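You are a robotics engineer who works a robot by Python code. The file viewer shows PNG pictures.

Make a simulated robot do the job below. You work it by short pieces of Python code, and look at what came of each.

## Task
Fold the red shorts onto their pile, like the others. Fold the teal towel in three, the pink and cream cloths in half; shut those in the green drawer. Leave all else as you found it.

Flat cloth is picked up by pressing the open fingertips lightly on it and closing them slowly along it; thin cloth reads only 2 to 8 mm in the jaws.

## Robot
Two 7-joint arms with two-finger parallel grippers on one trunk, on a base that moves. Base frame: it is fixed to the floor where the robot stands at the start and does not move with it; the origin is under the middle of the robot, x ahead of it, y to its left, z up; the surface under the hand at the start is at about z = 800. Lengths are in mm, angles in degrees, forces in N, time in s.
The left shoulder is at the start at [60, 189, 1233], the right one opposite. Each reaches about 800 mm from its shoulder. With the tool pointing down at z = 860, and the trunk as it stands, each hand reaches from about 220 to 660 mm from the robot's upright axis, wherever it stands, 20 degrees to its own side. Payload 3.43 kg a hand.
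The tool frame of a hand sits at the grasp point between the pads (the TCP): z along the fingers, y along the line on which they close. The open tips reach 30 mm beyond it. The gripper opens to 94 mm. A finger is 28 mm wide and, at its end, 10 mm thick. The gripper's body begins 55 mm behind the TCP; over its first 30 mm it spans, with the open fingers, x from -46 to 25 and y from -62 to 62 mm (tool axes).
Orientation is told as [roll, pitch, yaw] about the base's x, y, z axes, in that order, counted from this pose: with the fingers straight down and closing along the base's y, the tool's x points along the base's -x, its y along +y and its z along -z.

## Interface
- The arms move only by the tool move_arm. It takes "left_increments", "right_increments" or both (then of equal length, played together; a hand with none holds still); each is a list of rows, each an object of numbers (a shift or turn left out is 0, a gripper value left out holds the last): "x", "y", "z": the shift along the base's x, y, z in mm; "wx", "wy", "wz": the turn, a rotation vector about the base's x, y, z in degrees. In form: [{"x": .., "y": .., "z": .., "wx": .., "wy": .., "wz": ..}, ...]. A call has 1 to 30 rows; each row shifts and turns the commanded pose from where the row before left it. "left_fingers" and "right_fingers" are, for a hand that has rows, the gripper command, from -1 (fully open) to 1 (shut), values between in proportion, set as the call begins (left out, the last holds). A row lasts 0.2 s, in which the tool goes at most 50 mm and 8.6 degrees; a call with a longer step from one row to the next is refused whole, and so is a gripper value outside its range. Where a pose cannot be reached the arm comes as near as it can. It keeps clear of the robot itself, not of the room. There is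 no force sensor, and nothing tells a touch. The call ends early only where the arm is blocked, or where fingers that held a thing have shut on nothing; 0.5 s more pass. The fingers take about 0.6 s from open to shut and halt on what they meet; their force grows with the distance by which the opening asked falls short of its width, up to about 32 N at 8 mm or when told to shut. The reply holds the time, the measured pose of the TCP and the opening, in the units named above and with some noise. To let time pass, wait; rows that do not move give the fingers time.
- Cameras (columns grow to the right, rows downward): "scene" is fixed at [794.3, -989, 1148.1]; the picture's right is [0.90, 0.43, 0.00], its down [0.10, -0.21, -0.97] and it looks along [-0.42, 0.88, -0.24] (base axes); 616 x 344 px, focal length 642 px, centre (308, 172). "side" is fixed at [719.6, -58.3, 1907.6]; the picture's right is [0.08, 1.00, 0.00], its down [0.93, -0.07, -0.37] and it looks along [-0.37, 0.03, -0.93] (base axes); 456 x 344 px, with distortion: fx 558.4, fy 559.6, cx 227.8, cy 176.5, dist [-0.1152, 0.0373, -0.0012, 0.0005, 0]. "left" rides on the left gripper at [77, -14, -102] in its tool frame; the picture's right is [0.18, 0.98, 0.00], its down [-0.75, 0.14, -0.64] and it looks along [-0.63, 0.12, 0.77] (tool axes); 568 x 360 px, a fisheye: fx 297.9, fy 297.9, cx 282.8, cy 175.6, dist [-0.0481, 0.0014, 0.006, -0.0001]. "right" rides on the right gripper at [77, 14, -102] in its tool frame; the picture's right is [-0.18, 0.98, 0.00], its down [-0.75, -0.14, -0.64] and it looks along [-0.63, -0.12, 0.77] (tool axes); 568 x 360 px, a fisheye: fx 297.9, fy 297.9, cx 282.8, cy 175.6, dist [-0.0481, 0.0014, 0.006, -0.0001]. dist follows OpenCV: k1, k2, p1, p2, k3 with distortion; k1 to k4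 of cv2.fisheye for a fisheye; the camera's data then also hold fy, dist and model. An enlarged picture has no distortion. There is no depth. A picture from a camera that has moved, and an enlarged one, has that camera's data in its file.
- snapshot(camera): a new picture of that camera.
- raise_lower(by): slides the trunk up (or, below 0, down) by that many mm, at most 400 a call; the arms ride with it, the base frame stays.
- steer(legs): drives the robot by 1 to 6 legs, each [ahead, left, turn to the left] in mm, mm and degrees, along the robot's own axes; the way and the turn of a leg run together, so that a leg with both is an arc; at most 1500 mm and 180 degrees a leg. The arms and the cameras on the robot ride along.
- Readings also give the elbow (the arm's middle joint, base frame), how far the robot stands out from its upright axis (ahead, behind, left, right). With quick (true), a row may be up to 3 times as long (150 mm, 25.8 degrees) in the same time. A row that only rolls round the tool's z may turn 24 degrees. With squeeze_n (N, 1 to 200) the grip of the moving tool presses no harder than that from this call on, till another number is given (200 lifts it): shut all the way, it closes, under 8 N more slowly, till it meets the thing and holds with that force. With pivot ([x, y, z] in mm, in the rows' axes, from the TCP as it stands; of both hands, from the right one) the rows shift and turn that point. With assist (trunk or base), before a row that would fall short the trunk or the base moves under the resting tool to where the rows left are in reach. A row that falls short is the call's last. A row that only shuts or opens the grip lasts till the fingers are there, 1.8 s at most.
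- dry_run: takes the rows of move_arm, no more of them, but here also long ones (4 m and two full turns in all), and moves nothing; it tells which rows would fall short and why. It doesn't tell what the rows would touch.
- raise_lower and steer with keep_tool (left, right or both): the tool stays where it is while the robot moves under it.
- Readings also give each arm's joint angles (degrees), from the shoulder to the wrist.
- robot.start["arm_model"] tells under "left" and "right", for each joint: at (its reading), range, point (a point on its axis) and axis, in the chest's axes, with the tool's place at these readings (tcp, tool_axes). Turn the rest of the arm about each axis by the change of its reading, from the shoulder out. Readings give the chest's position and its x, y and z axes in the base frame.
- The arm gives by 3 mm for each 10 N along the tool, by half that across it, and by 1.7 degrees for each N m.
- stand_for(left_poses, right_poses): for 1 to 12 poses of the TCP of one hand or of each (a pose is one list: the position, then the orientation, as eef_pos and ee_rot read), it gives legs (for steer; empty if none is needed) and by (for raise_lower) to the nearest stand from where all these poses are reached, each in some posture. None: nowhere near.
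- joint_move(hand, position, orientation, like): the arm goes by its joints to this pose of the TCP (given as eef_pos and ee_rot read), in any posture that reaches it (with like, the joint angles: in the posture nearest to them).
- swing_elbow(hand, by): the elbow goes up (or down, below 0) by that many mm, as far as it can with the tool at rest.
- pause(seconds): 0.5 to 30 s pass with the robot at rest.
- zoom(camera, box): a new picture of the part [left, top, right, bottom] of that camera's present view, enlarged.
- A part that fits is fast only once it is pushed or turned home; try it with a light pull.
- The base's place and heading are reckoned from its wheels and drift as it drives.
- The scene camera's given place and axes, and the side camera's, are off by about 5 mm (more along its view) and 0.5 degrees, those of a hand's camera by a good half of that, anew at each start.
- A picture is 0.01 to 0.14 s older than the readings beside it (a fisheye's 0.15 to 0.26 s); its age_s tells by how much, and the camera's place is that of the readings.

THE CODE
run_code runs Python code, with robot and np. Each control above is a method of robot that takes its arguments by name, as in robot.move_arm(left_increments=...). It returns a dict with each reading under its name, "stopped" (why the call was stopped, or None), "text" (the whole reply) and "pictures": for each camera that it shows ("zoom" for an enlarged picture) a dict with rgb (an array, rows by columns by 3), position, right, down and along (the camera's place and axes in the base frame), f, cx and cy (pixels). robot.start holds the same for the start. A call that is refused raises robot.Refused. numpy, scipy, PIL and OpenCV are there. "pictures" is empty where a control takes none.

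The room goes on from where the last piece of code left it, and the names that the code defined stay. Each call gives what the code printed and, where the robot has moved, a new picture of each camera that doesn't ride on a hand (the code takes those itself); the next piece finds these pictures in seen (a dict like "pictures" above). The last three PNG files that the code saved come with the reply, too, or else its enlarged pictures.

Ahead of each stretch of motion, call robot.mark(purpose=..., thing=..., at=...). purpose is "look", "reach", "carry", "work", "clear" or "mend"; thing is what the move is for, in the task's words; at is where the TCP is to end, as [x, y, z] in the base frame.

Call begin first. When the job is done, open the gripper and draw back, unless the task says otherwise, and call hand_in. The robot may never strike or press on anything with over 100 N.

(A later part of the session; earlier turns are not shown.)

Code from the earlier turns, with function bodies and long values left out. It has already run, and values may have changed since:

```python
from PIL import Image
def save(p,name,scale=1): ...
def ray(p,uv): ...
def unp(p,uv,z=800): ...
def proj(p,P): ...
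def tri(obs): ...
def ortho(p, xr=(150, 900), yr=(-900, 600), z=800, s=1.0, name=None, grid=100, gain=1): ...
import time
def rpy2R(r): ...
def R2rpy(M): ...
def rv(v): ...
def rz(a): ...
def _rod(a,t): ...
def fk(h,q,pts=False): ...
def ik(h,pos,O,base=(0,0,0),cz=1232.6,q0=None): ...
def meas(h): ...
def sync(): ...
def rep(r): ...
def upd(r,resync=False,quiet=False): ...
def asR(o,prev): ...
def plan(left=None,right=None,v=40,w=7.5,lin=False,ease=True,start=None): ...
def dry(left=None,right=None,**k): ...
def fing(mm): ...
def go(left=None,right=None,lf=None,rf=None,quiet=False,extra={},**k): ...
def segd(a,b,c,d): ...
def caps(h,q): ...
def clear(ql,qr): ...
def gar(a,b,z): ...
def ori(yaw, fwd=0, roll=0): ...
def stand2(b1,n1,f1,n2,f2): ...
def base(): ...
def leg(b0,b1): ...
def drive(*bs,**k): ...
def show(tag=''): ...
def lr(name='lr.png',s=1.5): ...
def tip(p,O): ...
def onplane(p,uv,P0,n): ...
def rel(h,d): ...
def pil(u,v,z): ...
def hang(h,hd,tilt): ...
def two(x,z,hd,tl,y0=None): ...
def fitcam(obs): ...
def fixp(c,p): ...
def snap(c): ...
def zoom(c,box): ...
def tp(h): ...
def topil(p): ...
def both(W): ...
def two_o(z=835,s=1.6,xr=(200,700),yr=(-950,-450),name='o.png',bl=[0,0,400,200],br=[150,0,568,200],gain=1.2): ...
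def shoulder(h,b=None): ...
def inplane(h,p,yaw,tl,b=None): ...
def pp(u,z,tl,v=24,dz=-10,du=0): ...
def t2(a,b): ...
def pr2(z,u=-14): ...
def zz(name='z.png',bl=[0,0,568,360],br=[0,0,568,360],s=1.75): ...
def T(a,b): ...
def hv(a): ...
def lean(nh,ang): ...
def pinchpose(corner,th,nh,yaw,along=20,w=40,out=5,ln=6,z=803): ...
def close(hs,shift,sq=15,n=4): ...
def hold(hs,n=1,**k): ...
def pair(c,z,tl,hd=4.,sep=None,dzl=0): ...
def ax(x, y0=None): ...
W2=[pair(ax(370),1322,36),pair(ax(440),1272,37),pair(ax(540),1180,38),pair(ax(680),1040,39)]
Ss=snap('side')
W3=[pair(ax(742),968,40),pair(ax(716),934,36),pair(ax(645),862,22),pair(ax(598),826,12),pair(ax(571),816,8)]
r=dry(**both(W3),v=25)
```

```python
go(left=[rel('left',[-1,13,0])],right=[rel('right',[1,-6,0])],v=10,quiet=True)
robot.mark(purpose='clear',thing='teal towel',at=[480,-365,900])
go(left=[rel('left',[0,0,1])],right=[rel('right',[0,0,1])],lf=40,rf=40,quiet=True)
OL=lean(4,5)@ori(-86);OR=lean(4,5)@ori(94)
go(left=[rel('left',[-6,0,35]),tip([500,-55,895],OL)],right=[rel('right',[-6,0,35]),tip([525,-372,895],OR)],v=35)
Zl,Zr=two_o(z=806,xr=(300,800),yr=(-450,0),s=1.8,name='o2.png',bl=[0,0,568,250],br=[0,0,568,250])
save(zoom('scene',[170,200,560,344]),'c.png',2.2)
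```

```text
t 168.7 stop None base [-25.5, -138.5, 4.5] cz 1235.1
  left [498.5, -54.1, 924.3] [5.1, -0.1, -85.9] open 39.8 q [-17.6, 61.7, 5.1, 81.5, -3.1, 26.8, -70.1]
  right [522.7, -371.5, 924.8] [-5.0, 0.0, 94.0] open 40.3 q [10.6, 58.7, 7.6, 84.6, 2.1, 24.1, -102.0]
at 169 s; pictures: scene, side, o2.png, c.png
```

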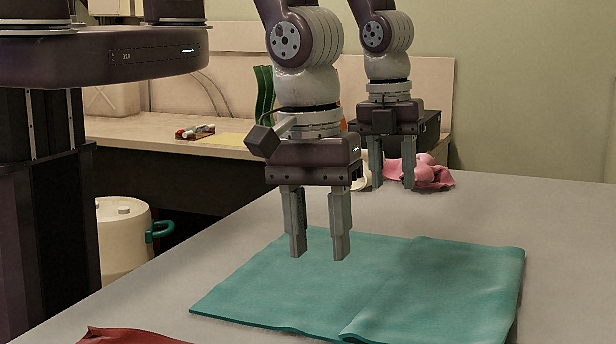

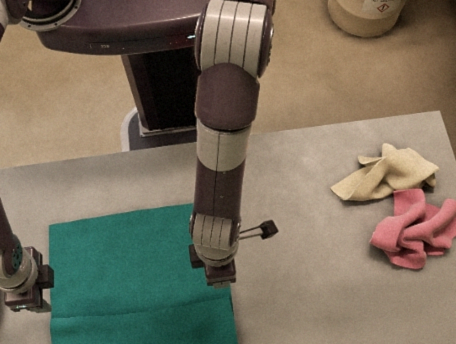

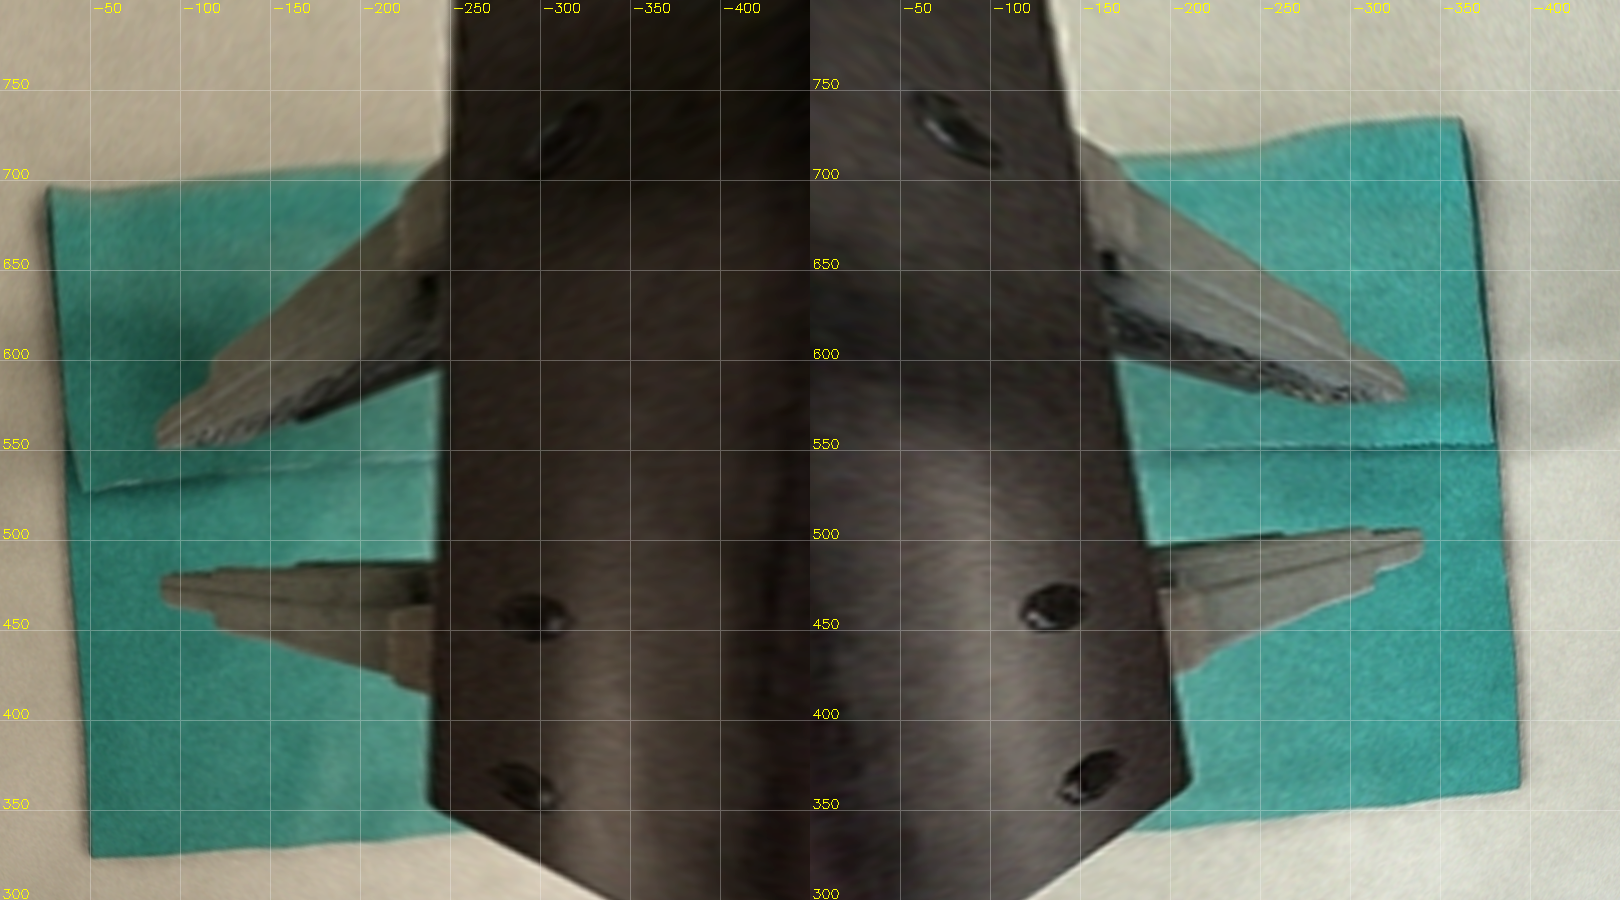

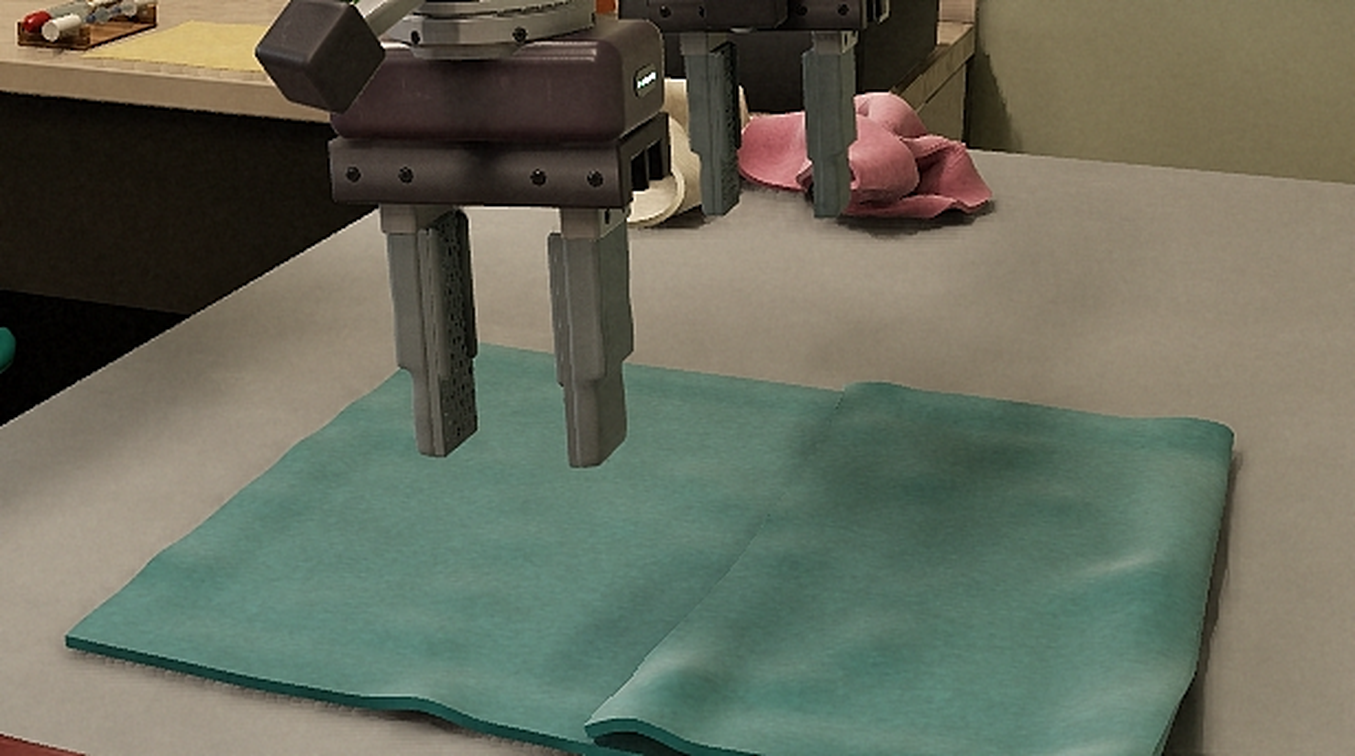

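```python
pL,OL=pinchpose([324,-50],-85,5,-85,along=19,w=40,out=6,ln=5,z=800.5)
pR,OR=pinchpose([362,-394],97,7,97,along=19,w=40,out=6,ln=5,z=800.5)
robot.mark(purpose='reach',thing='teal towel',at=tip(pR,OR)[0].tolist())
go(left=[tip(pL+[15,0,50],OL),tip(pL+[0,0,25],OL)],right=[tip(pR+[15,0,50],OR),tip(pR+[0,0,25],OR)],v=35,quiet=True)
def close_o(cl,cr,z=804,name='o.png',half=60):
    ims=[]
    for h,c in(('left',cl),('right',cr)):
        if c is None: continue
        Z=zoom(h,[170,20,400,230]);x0=10*round(c[0]/10);y0=10*round(c[1]/10)
        ims.append(ortho(Z,xr=(x0-half,x0+half),yr=(y0-half,y0+half),z=z,s=6,grid=20,gain=1.25))
    Image.fromarray(np.hstack(ims)).save(name)
close_o(pL,pR);print(pL,pR)
```

```text
[339.6 -67.7 800.5] [ 373.6 -373.4  800.5]
at 171 s; pictures: scene, side, o.png
```

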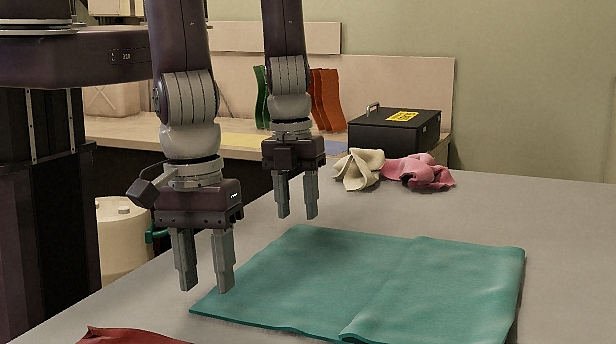

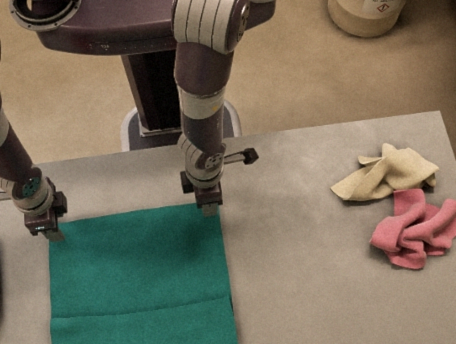

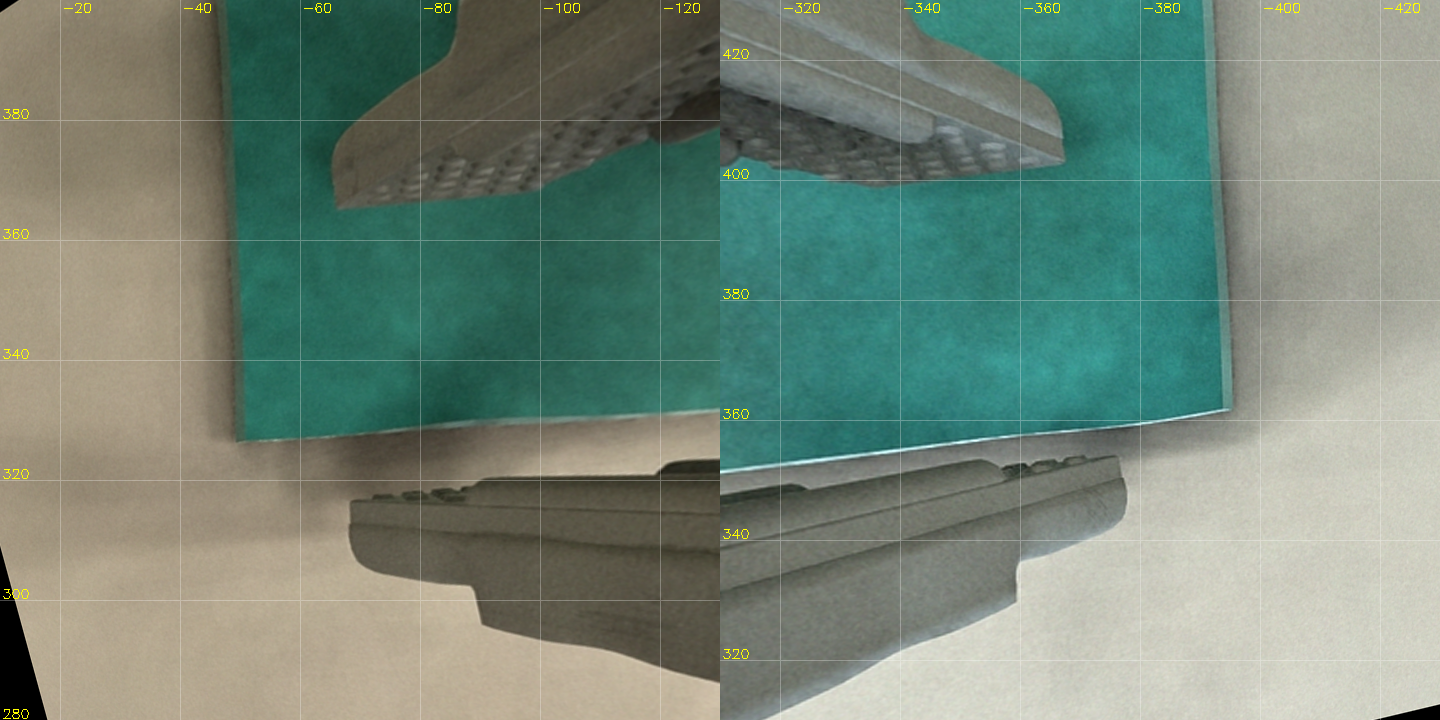

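```python
pL,OL=pinchpose([326.5,-50.5],-86,4,-86,along=19,w=40,out=5,ln=5,z=800.5)
pR,OR=pinchpose([362,-393.5],97,7,97,along=19,w=40,out=5,ln=5,z=800.5)
go(left=[tip(pL,OL)],right=[tip(pR,OR)],v=12,quiet=True);show()
robot.mark(purpose='work',thing='teal towel',at=[690,-350,850])
close(['left','right'],{'left':10*hv(4),'right':10*hv(7)},n=3,sq=25)
def grips(name='g.png'):
    a=zoom('left',[200,40,380,190]);b=zoom('right',[190,40,370,190]);Image.fromarray(np.hstack([a['rgb'],b['rgb']])).resize((1420,710),Image.LANCZOS).save(name)
grips()
```

```text
l: cmd [340.2 -68.6 830.4] meas [340.2, -66.9, 833.1] rot [4.7, -0.1, -86.0] op 39.8 | r: cmd [ 372.  -373.1  830.4] meas [372.1, -372.7, 832.7] rot [-5.2, 0.1, 97.1] op 40.3 |
closed l: cmd [350.2 -67.9 830.4] meas [350.0, -67.3, 833.4] rot [5.2, -0.2, -85.7] op 11.8 | r: cmd [ 381.9 -371.9  830.4] meas [382.9, -371.2, 833.5] rot [-5.2, 0.2, 97.0] op 5.0 |
at 173 s; pictures: scene, side, g.png
```

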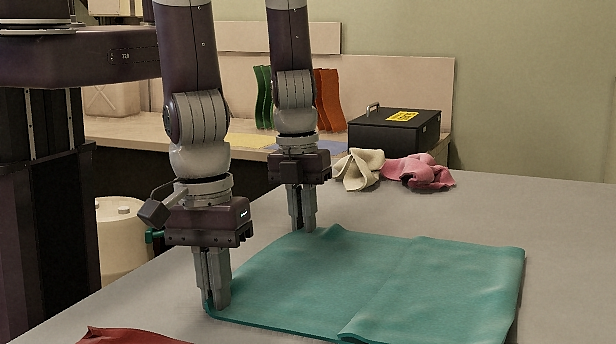

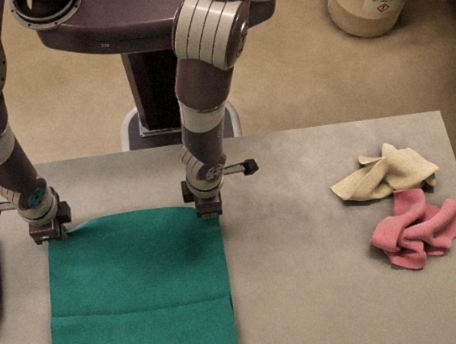

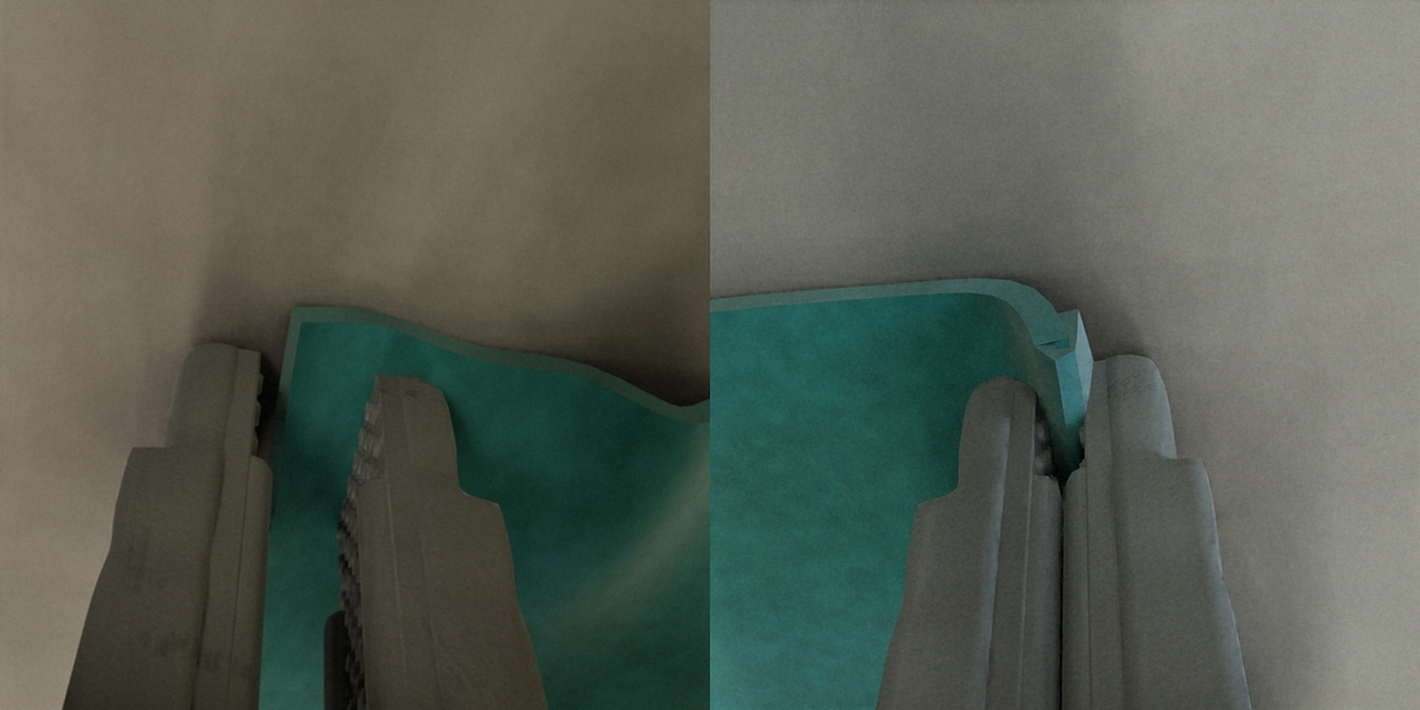

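```python
robot.mark(purpose='mend',thing='teal towel',at=[340,-68,832])
OL=lean(4,2.5)@ori(-86)
go(left=[tip([348,-68,814],OL),tip([343,-68,822],OL)],v=12,lf=42,quiet=True,extra=dict(squeeze_n=200));show()
close_o(pL,None)
```

```text
l: cmd [341.7 -68.1 852. ] meas [342.0, -66.4, 852.1] rot [2.5, -0.1, -86.0] op 42.3 | r: cmd [ 381.9 -371.9  830.4] meas [383.1, -371.2, 833.3] rot [-5.0, 0.2, 97.0] op 5.0 |
at 174 s; pictures: scene, side, o.png
```

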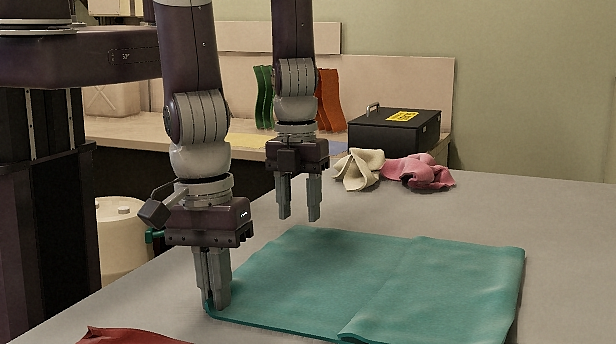

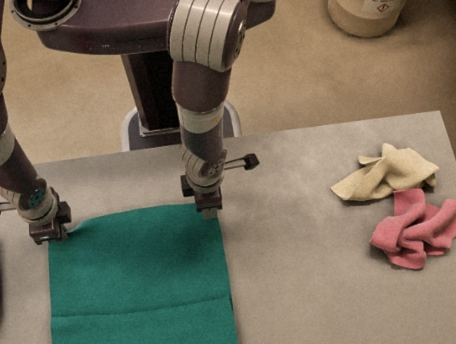

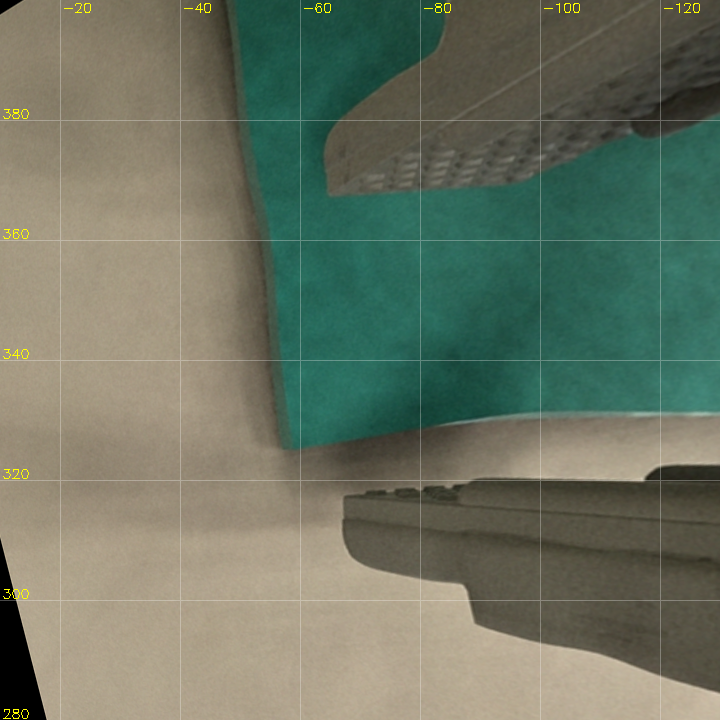

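```python
pL,OL=pinchpose([325.5,-58],-83,7,-83,along=18,w=42,out=4,ln=2.5,z=800)
go(left=[tip(pL,OL)],v=12,quiet=True);show()
close(['left'],{'left':9*hv(7)},n=3,sq=25)
grips()
```

```text
l: cmd [343.3 -74.  830. ] meas [344.3, -72.3, 833.0] rot [2.6, 0.1, -83.0] op 42.0 | r: cmd [ 381.9 -371.9  830.4] meas [383.0, -371.1, 833.4] rot [-5.1, 0.2, 97.0] op 5.0 |
closed l: cmd [352.2 -72.9 830. ] meas [354.4, -72.4, 833.7] rot [3.0, -0.4, -82.9] op 5.6 | r: cmd [ 381.9 -371.9  830.4] meas [383.1, -371.2, 833.4] rot [-5.1, 0.1, 97.0] op 5.0 |
at 177 s; pictures: scene, side, g.png
```

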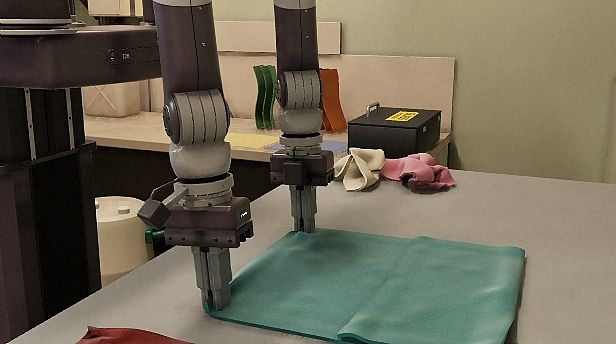

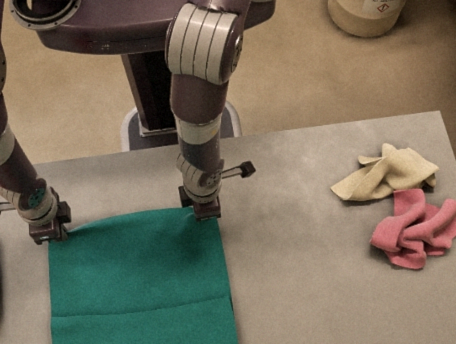

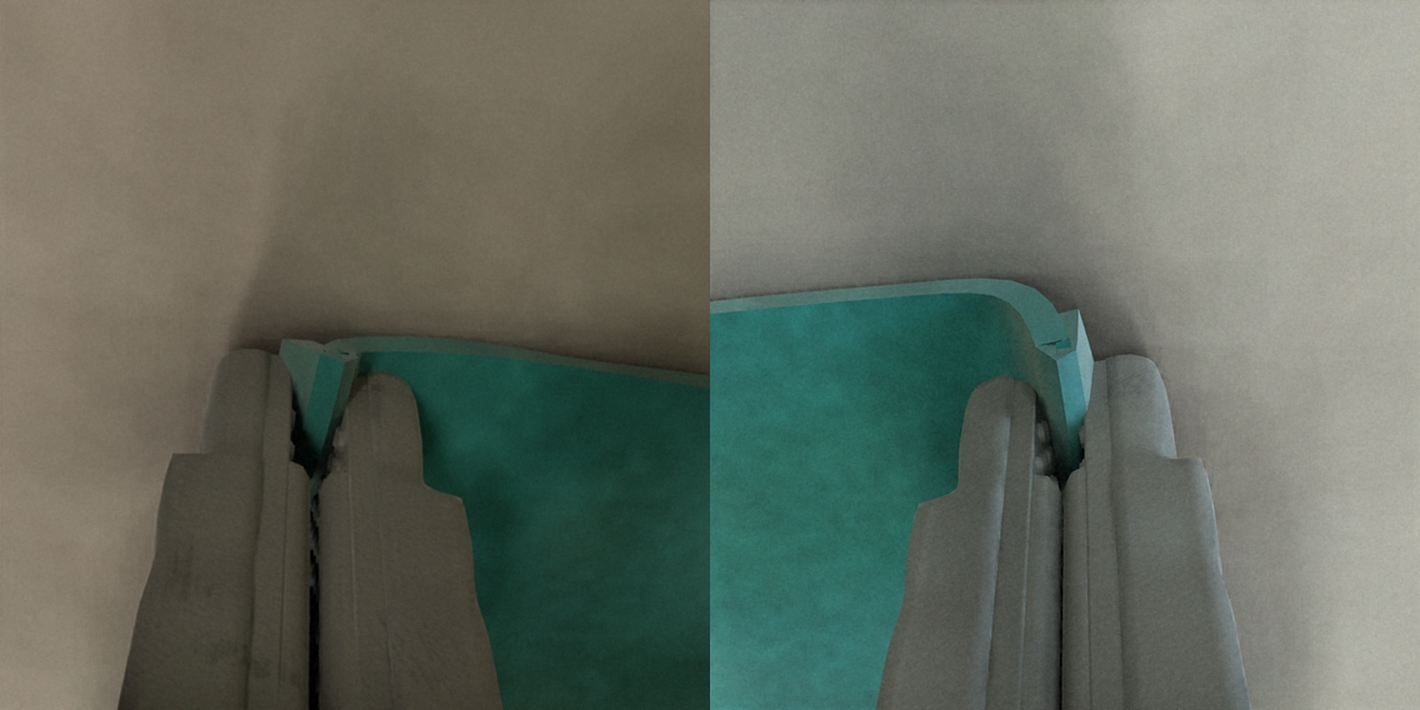

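```python
tl0,tr0=tp('left'),tp('right');print(tl0,tr0)
u=hv(4.5);n=hv(94.5)
def both_at(s,z,tl,sp=0): return tip(np.r_[(tl0+s*u+sp*n)[:2],z],lean(4.5,tl)@ori(-84.5)),tip(np.r_[(tr0+s*u)[:2],z],lean(4.5,tl)@ori(95.5))
robot.mark(purpose='work',thing='teal towel',at=[690,-350,852])
go(**both([both_at(20,835,3,2),both_at(92,897,0,4)]),v=25,lf=0,rf=0,extra=dict(squeeze_n=200))
b=base();drive((b[0]+113*u[0],b[1]+113*u[1],b[2]))
eL=np.array([650,-48,822.]);eR=np.array([687,-351,822.])
def end_at(ds,z,tl): return tip(np.r_[(eL-ds*u)[:2],z],lean(4.5,tl)@ori(-84.5)),tip(np.r_[(eR-ds*u)[:2],z],lean(4.5,tl)@ori(95.5))
W=[end_at(55,856,-2),end_at(22,832,-4),end_at(0,823,-5)]
r=dry(**both(W),v=20)
save(zoom('scene',[170,150,600,344]),'c.png',2.2)
```

```text
[356.  -72.4 803.7] [ 385.8 -370.9  803.5]
t 178.5 stop None base [-25.5, -138.5, 4.5] cz 1235.2
  left [448.1, -60.8, 927.0] [0.1, 0.0, -84.4] open 5.6 q [-19.3, 60.7, -0.9, 94.6, -0.1, 25.2, -69.4]
  right [477.8, -362.7, 927.0] [-0.2, 0.1, 95.7] open 5.0 q [9.6, 54.7, 8.6, 92.9, -0.1, 23.4, -100.7]
legs [[113.0, 0.0, 0.0]]
t 180.7 stop None base [80.5, -132.6, 4.2] cz 1235.3
  left [558.9, -52.8, 926.9] [0.1, -0.2, -84.5] open 5.6 q [-19.2, 60.7, -0.8, 94.8, 0.4, 25.0, -70.0]
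  right [588.2, -355.3, 927.8] [-0.3, 0.1, 95.5] open 4.8 q [9.7, 54.6, 8.6, 93.0, -0.1, 23.3, -100.8]
8 rows: every row is in reach
at 181 s; pictures: scene, side, c.png
```

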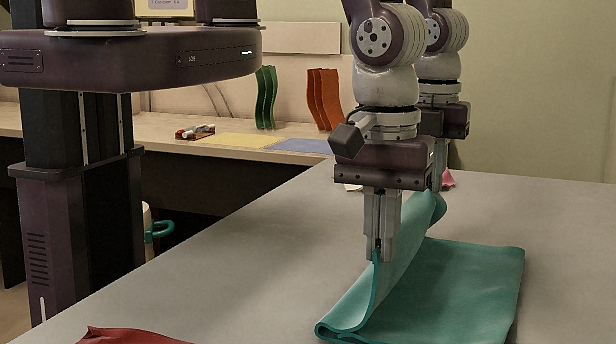

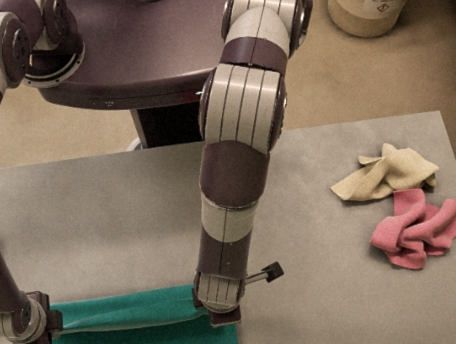

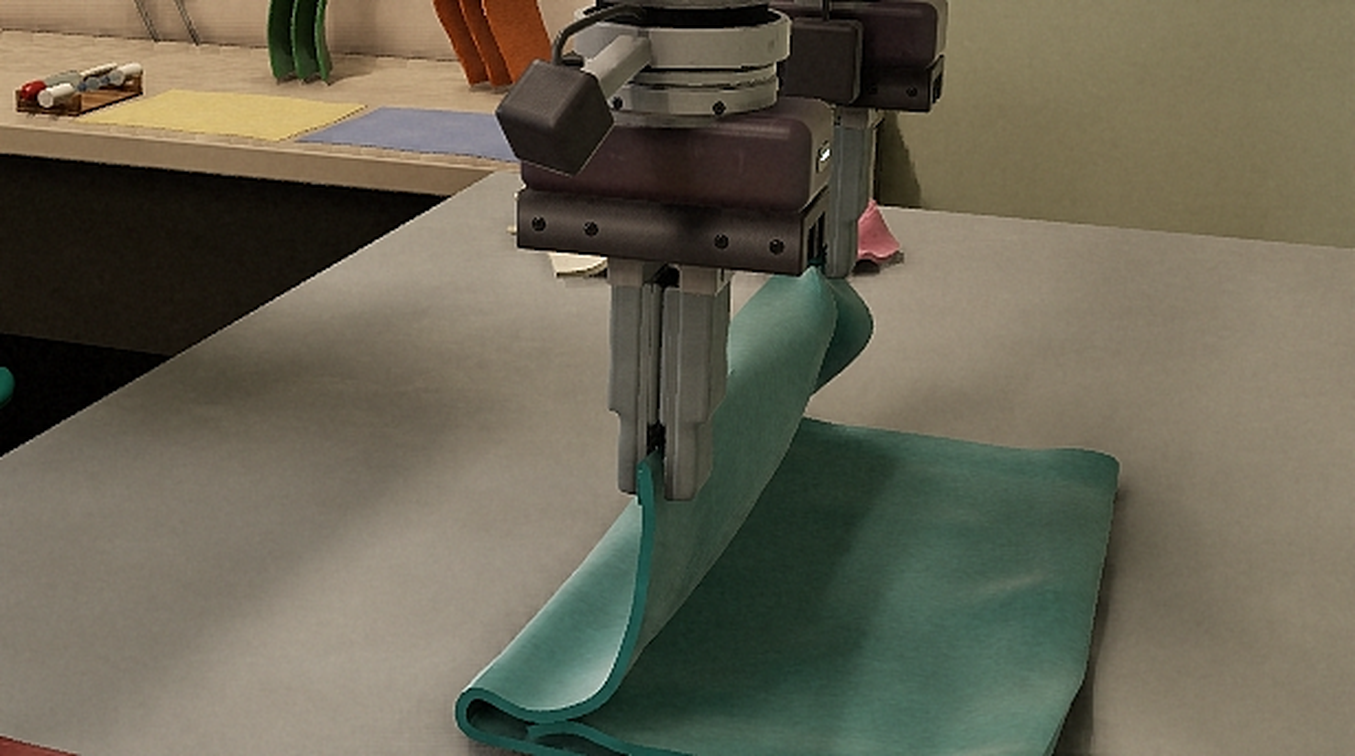

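```python
go(**both(W),v=20)
Zl,Zr=two_o(z=812,xr=(450,800),yr=(-420,0),s=2,name='o2.png',bl=[0,0,568,250],br=[0,0,568,250])
save(zoom('scene',[290,200,580,344]),'c.png',2.2)
```

```text
t 182.8 stop None base [80.3, -132.6, 4.2] cz 1235.1
  left [653.3, -48.2, 852.3] [-4.6, -0.2, -84.4] open 5.6 q [-15.6, 93.5, -10.5, 48.2, 2.0, 53.0, -74.4]
  right [690.7, -350.2, 852.0] [5.0, -0.2, 95.6] open 4.8 q [7.9, 91.5, -5.7, 44.8, -0.7, 54.1, -98.7]
at 183 s; pictures: scene, side, o2.png, c.png
```

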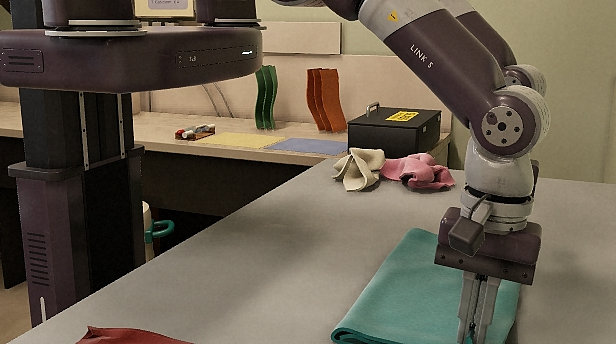

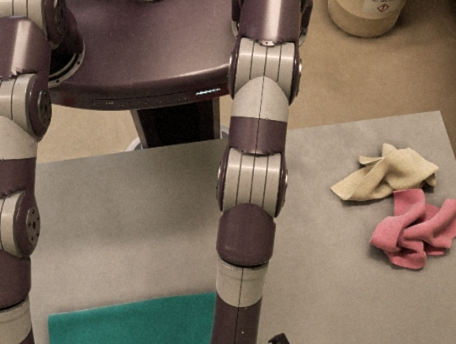

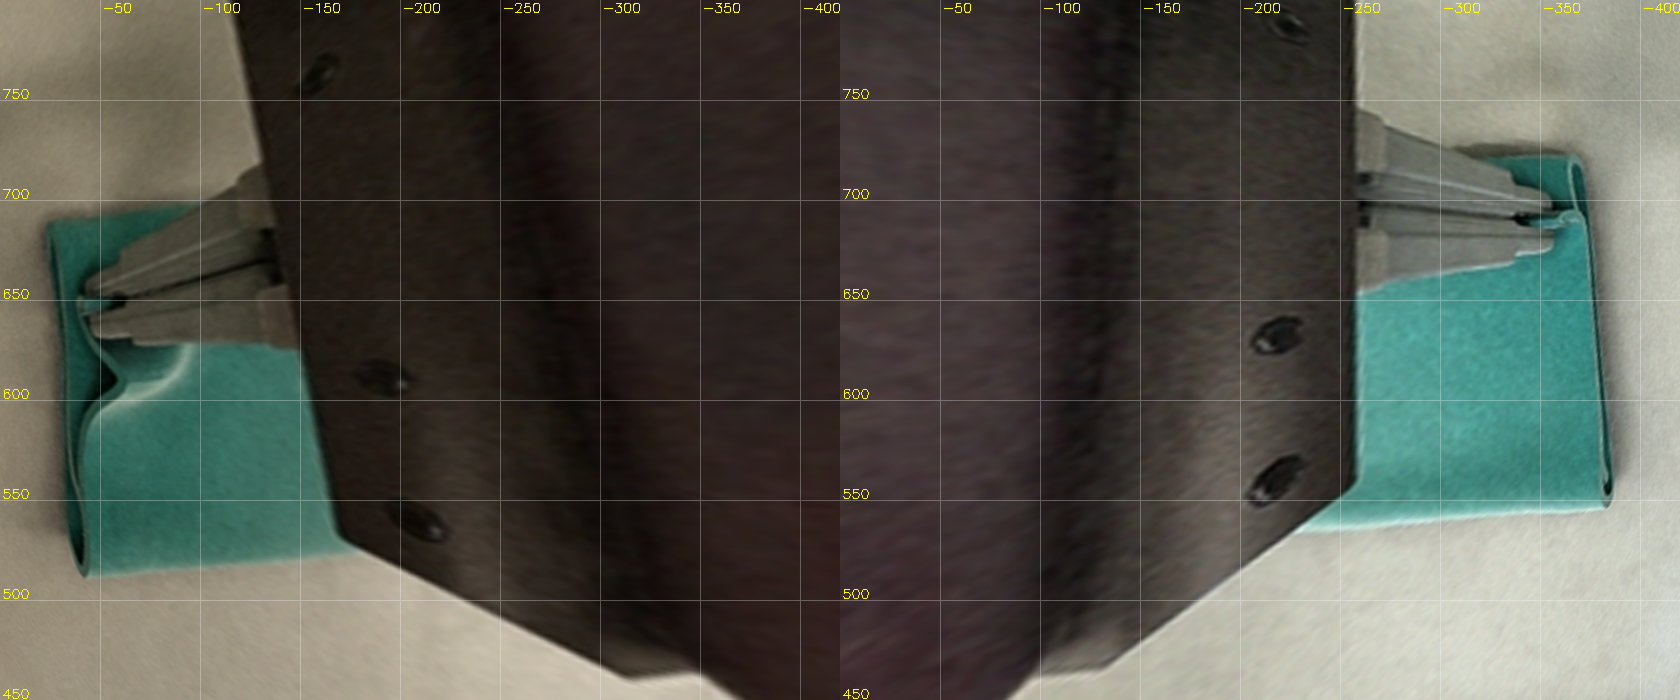

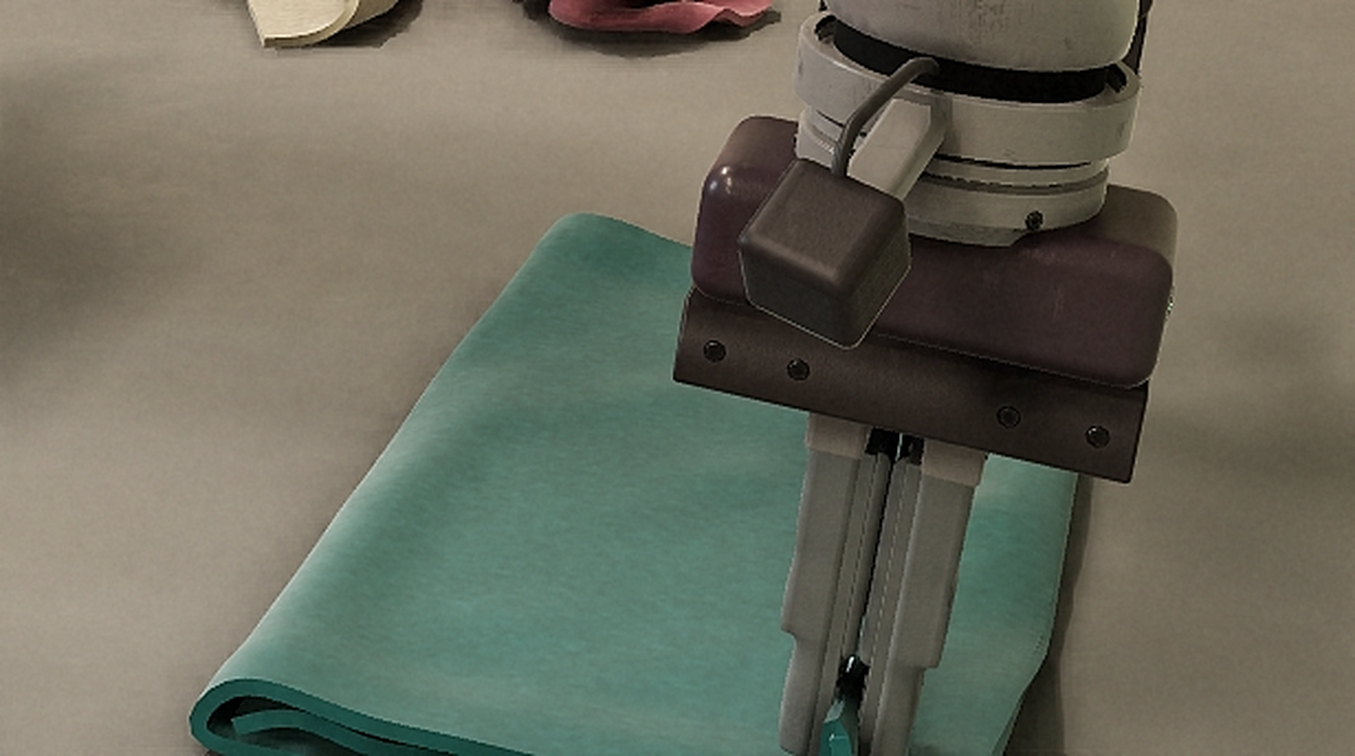

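```python
OL=lean(4.5,-1)@ori(-84.5);OR=lean(4.5,-1)@ori(95.5)
go(left=[tip([660,-43,825],OL)],right=[tip([688,-351,825],OR)],v=10,quiet=True)
robot.mark(purpose='clear',thing='teal towel',at=[600,-350,980])
go(left=[rel('left',[3,0,1])],right=[rel('right',[3,0,1])],lf=36,rf=36,quiet=True)
OL=lean(4.5,5)@ori(-84.5);OR=lean(4.5,5)@ori(95.5)
go(left=[tip([680,-42,838],OL),tip([672,-40,880],OL),tip([600,-10,950],OL)],right=[tip([708,-350,838],OR),tip([700,-350,880],OR),tip([620,-350,950],OR)],v=35)
Zl,Zr=two_o(z=812,xr=(450,800),yr=(-420,0),s=2,name='o2.png',bl=[0,0,568,250],br=[0,0,568,250])
save(zoom('scene',[290,200,580,344]),'c.png',2.2)
```

```text
t 186.1 stop None base [80.3, -132.6, 4.2] cz 1235.2
  left [597.8, -10.2, 979.5] [5.2, -0.3, -84.3] open 35.6 q [-13.5, 54.4, -0.9, 94.0, -2.2, 27.3, -73.2]
  right [618.1, -350.4, 979.8] [-5.2, 0.2, 95.6] open 35.8 q [9.0, 48.3, 8.3, 92.4, 1.7, 25.7, -101.8]
at 186 s; pictures: scene, side, o2.png, c.png
```

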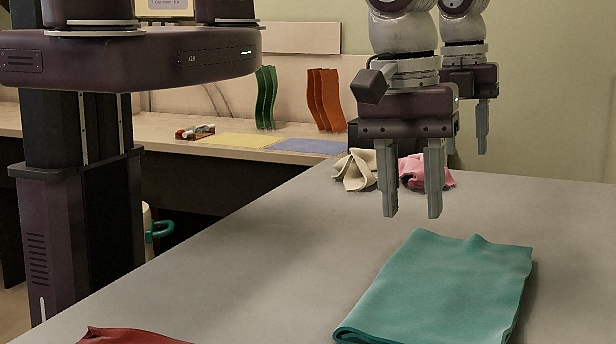

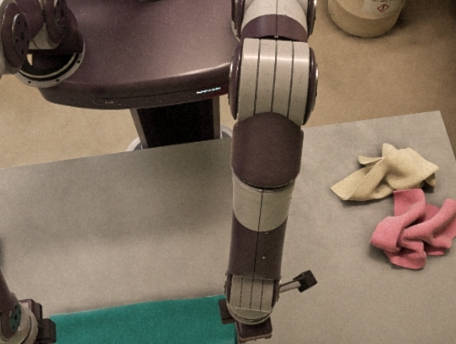

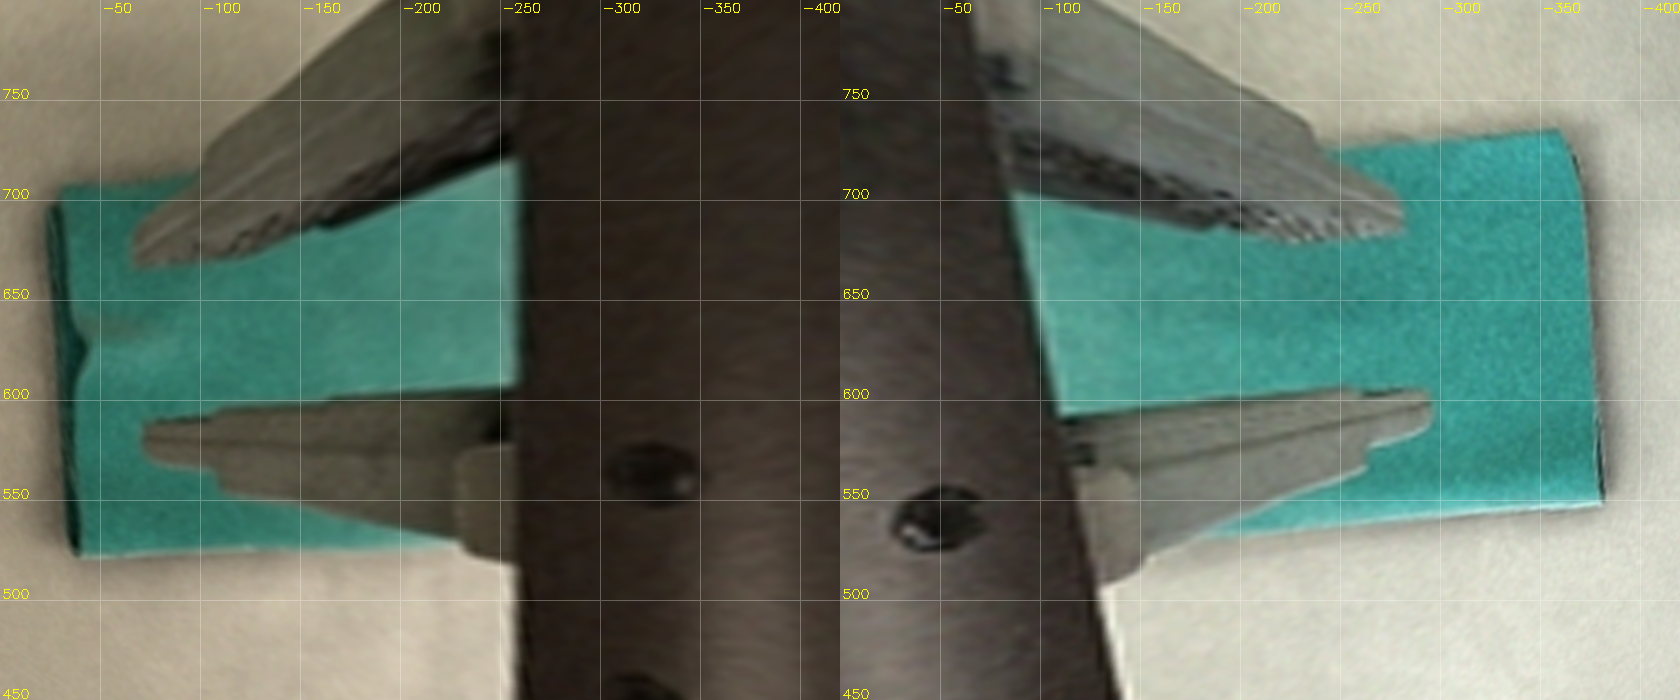

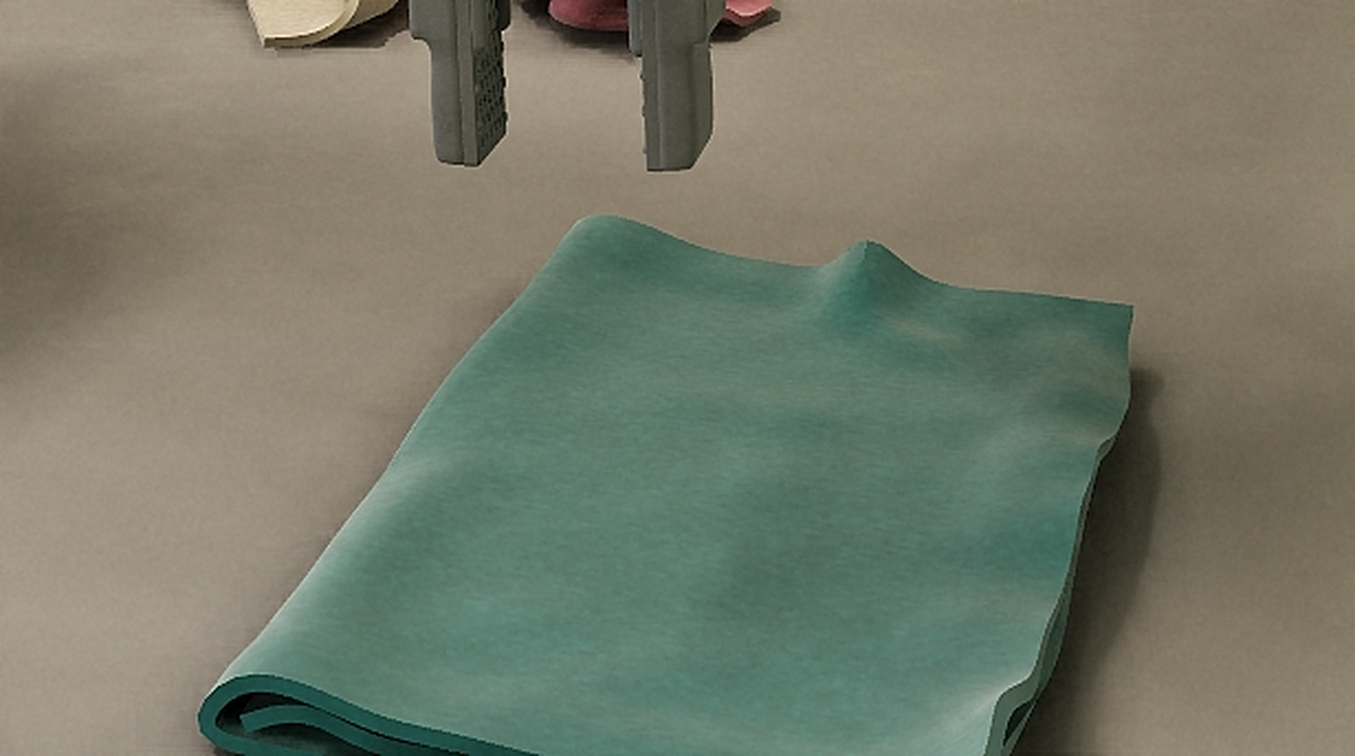

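```python
ZsP=zoom('side',[340,165,456,275]);save(ZsP,'s.png',3)
robot.mark(purpose='reach',thing='pink cloth',at=[430,400,900])
drive((20,135,6))
Za,Zb=zz(bl=[0,0,400,200],br=[200,0,568,200])
```

```text
legs [[-36.3, 271.9, 1.8]]
t 188.2 stop None base [27.9, 132.7, 6.4] cz 1235.2
  left [536.2, 273.0, 979.1] [5.0, -0.1, -82.4] open 35.6 q [-13.5, 54.5, -0.9, 93.9, -2.2, 27.5, -73.3]
  right [567.3, -67.2, 978.7] [-5.1, 0.1, 97.5] open 35.8 q [9.1, 48.3, 8.3, 92.4, 1.6, 25.8, -101.8]
at 188 s; pictures: scene, side, s.png, z.png
```

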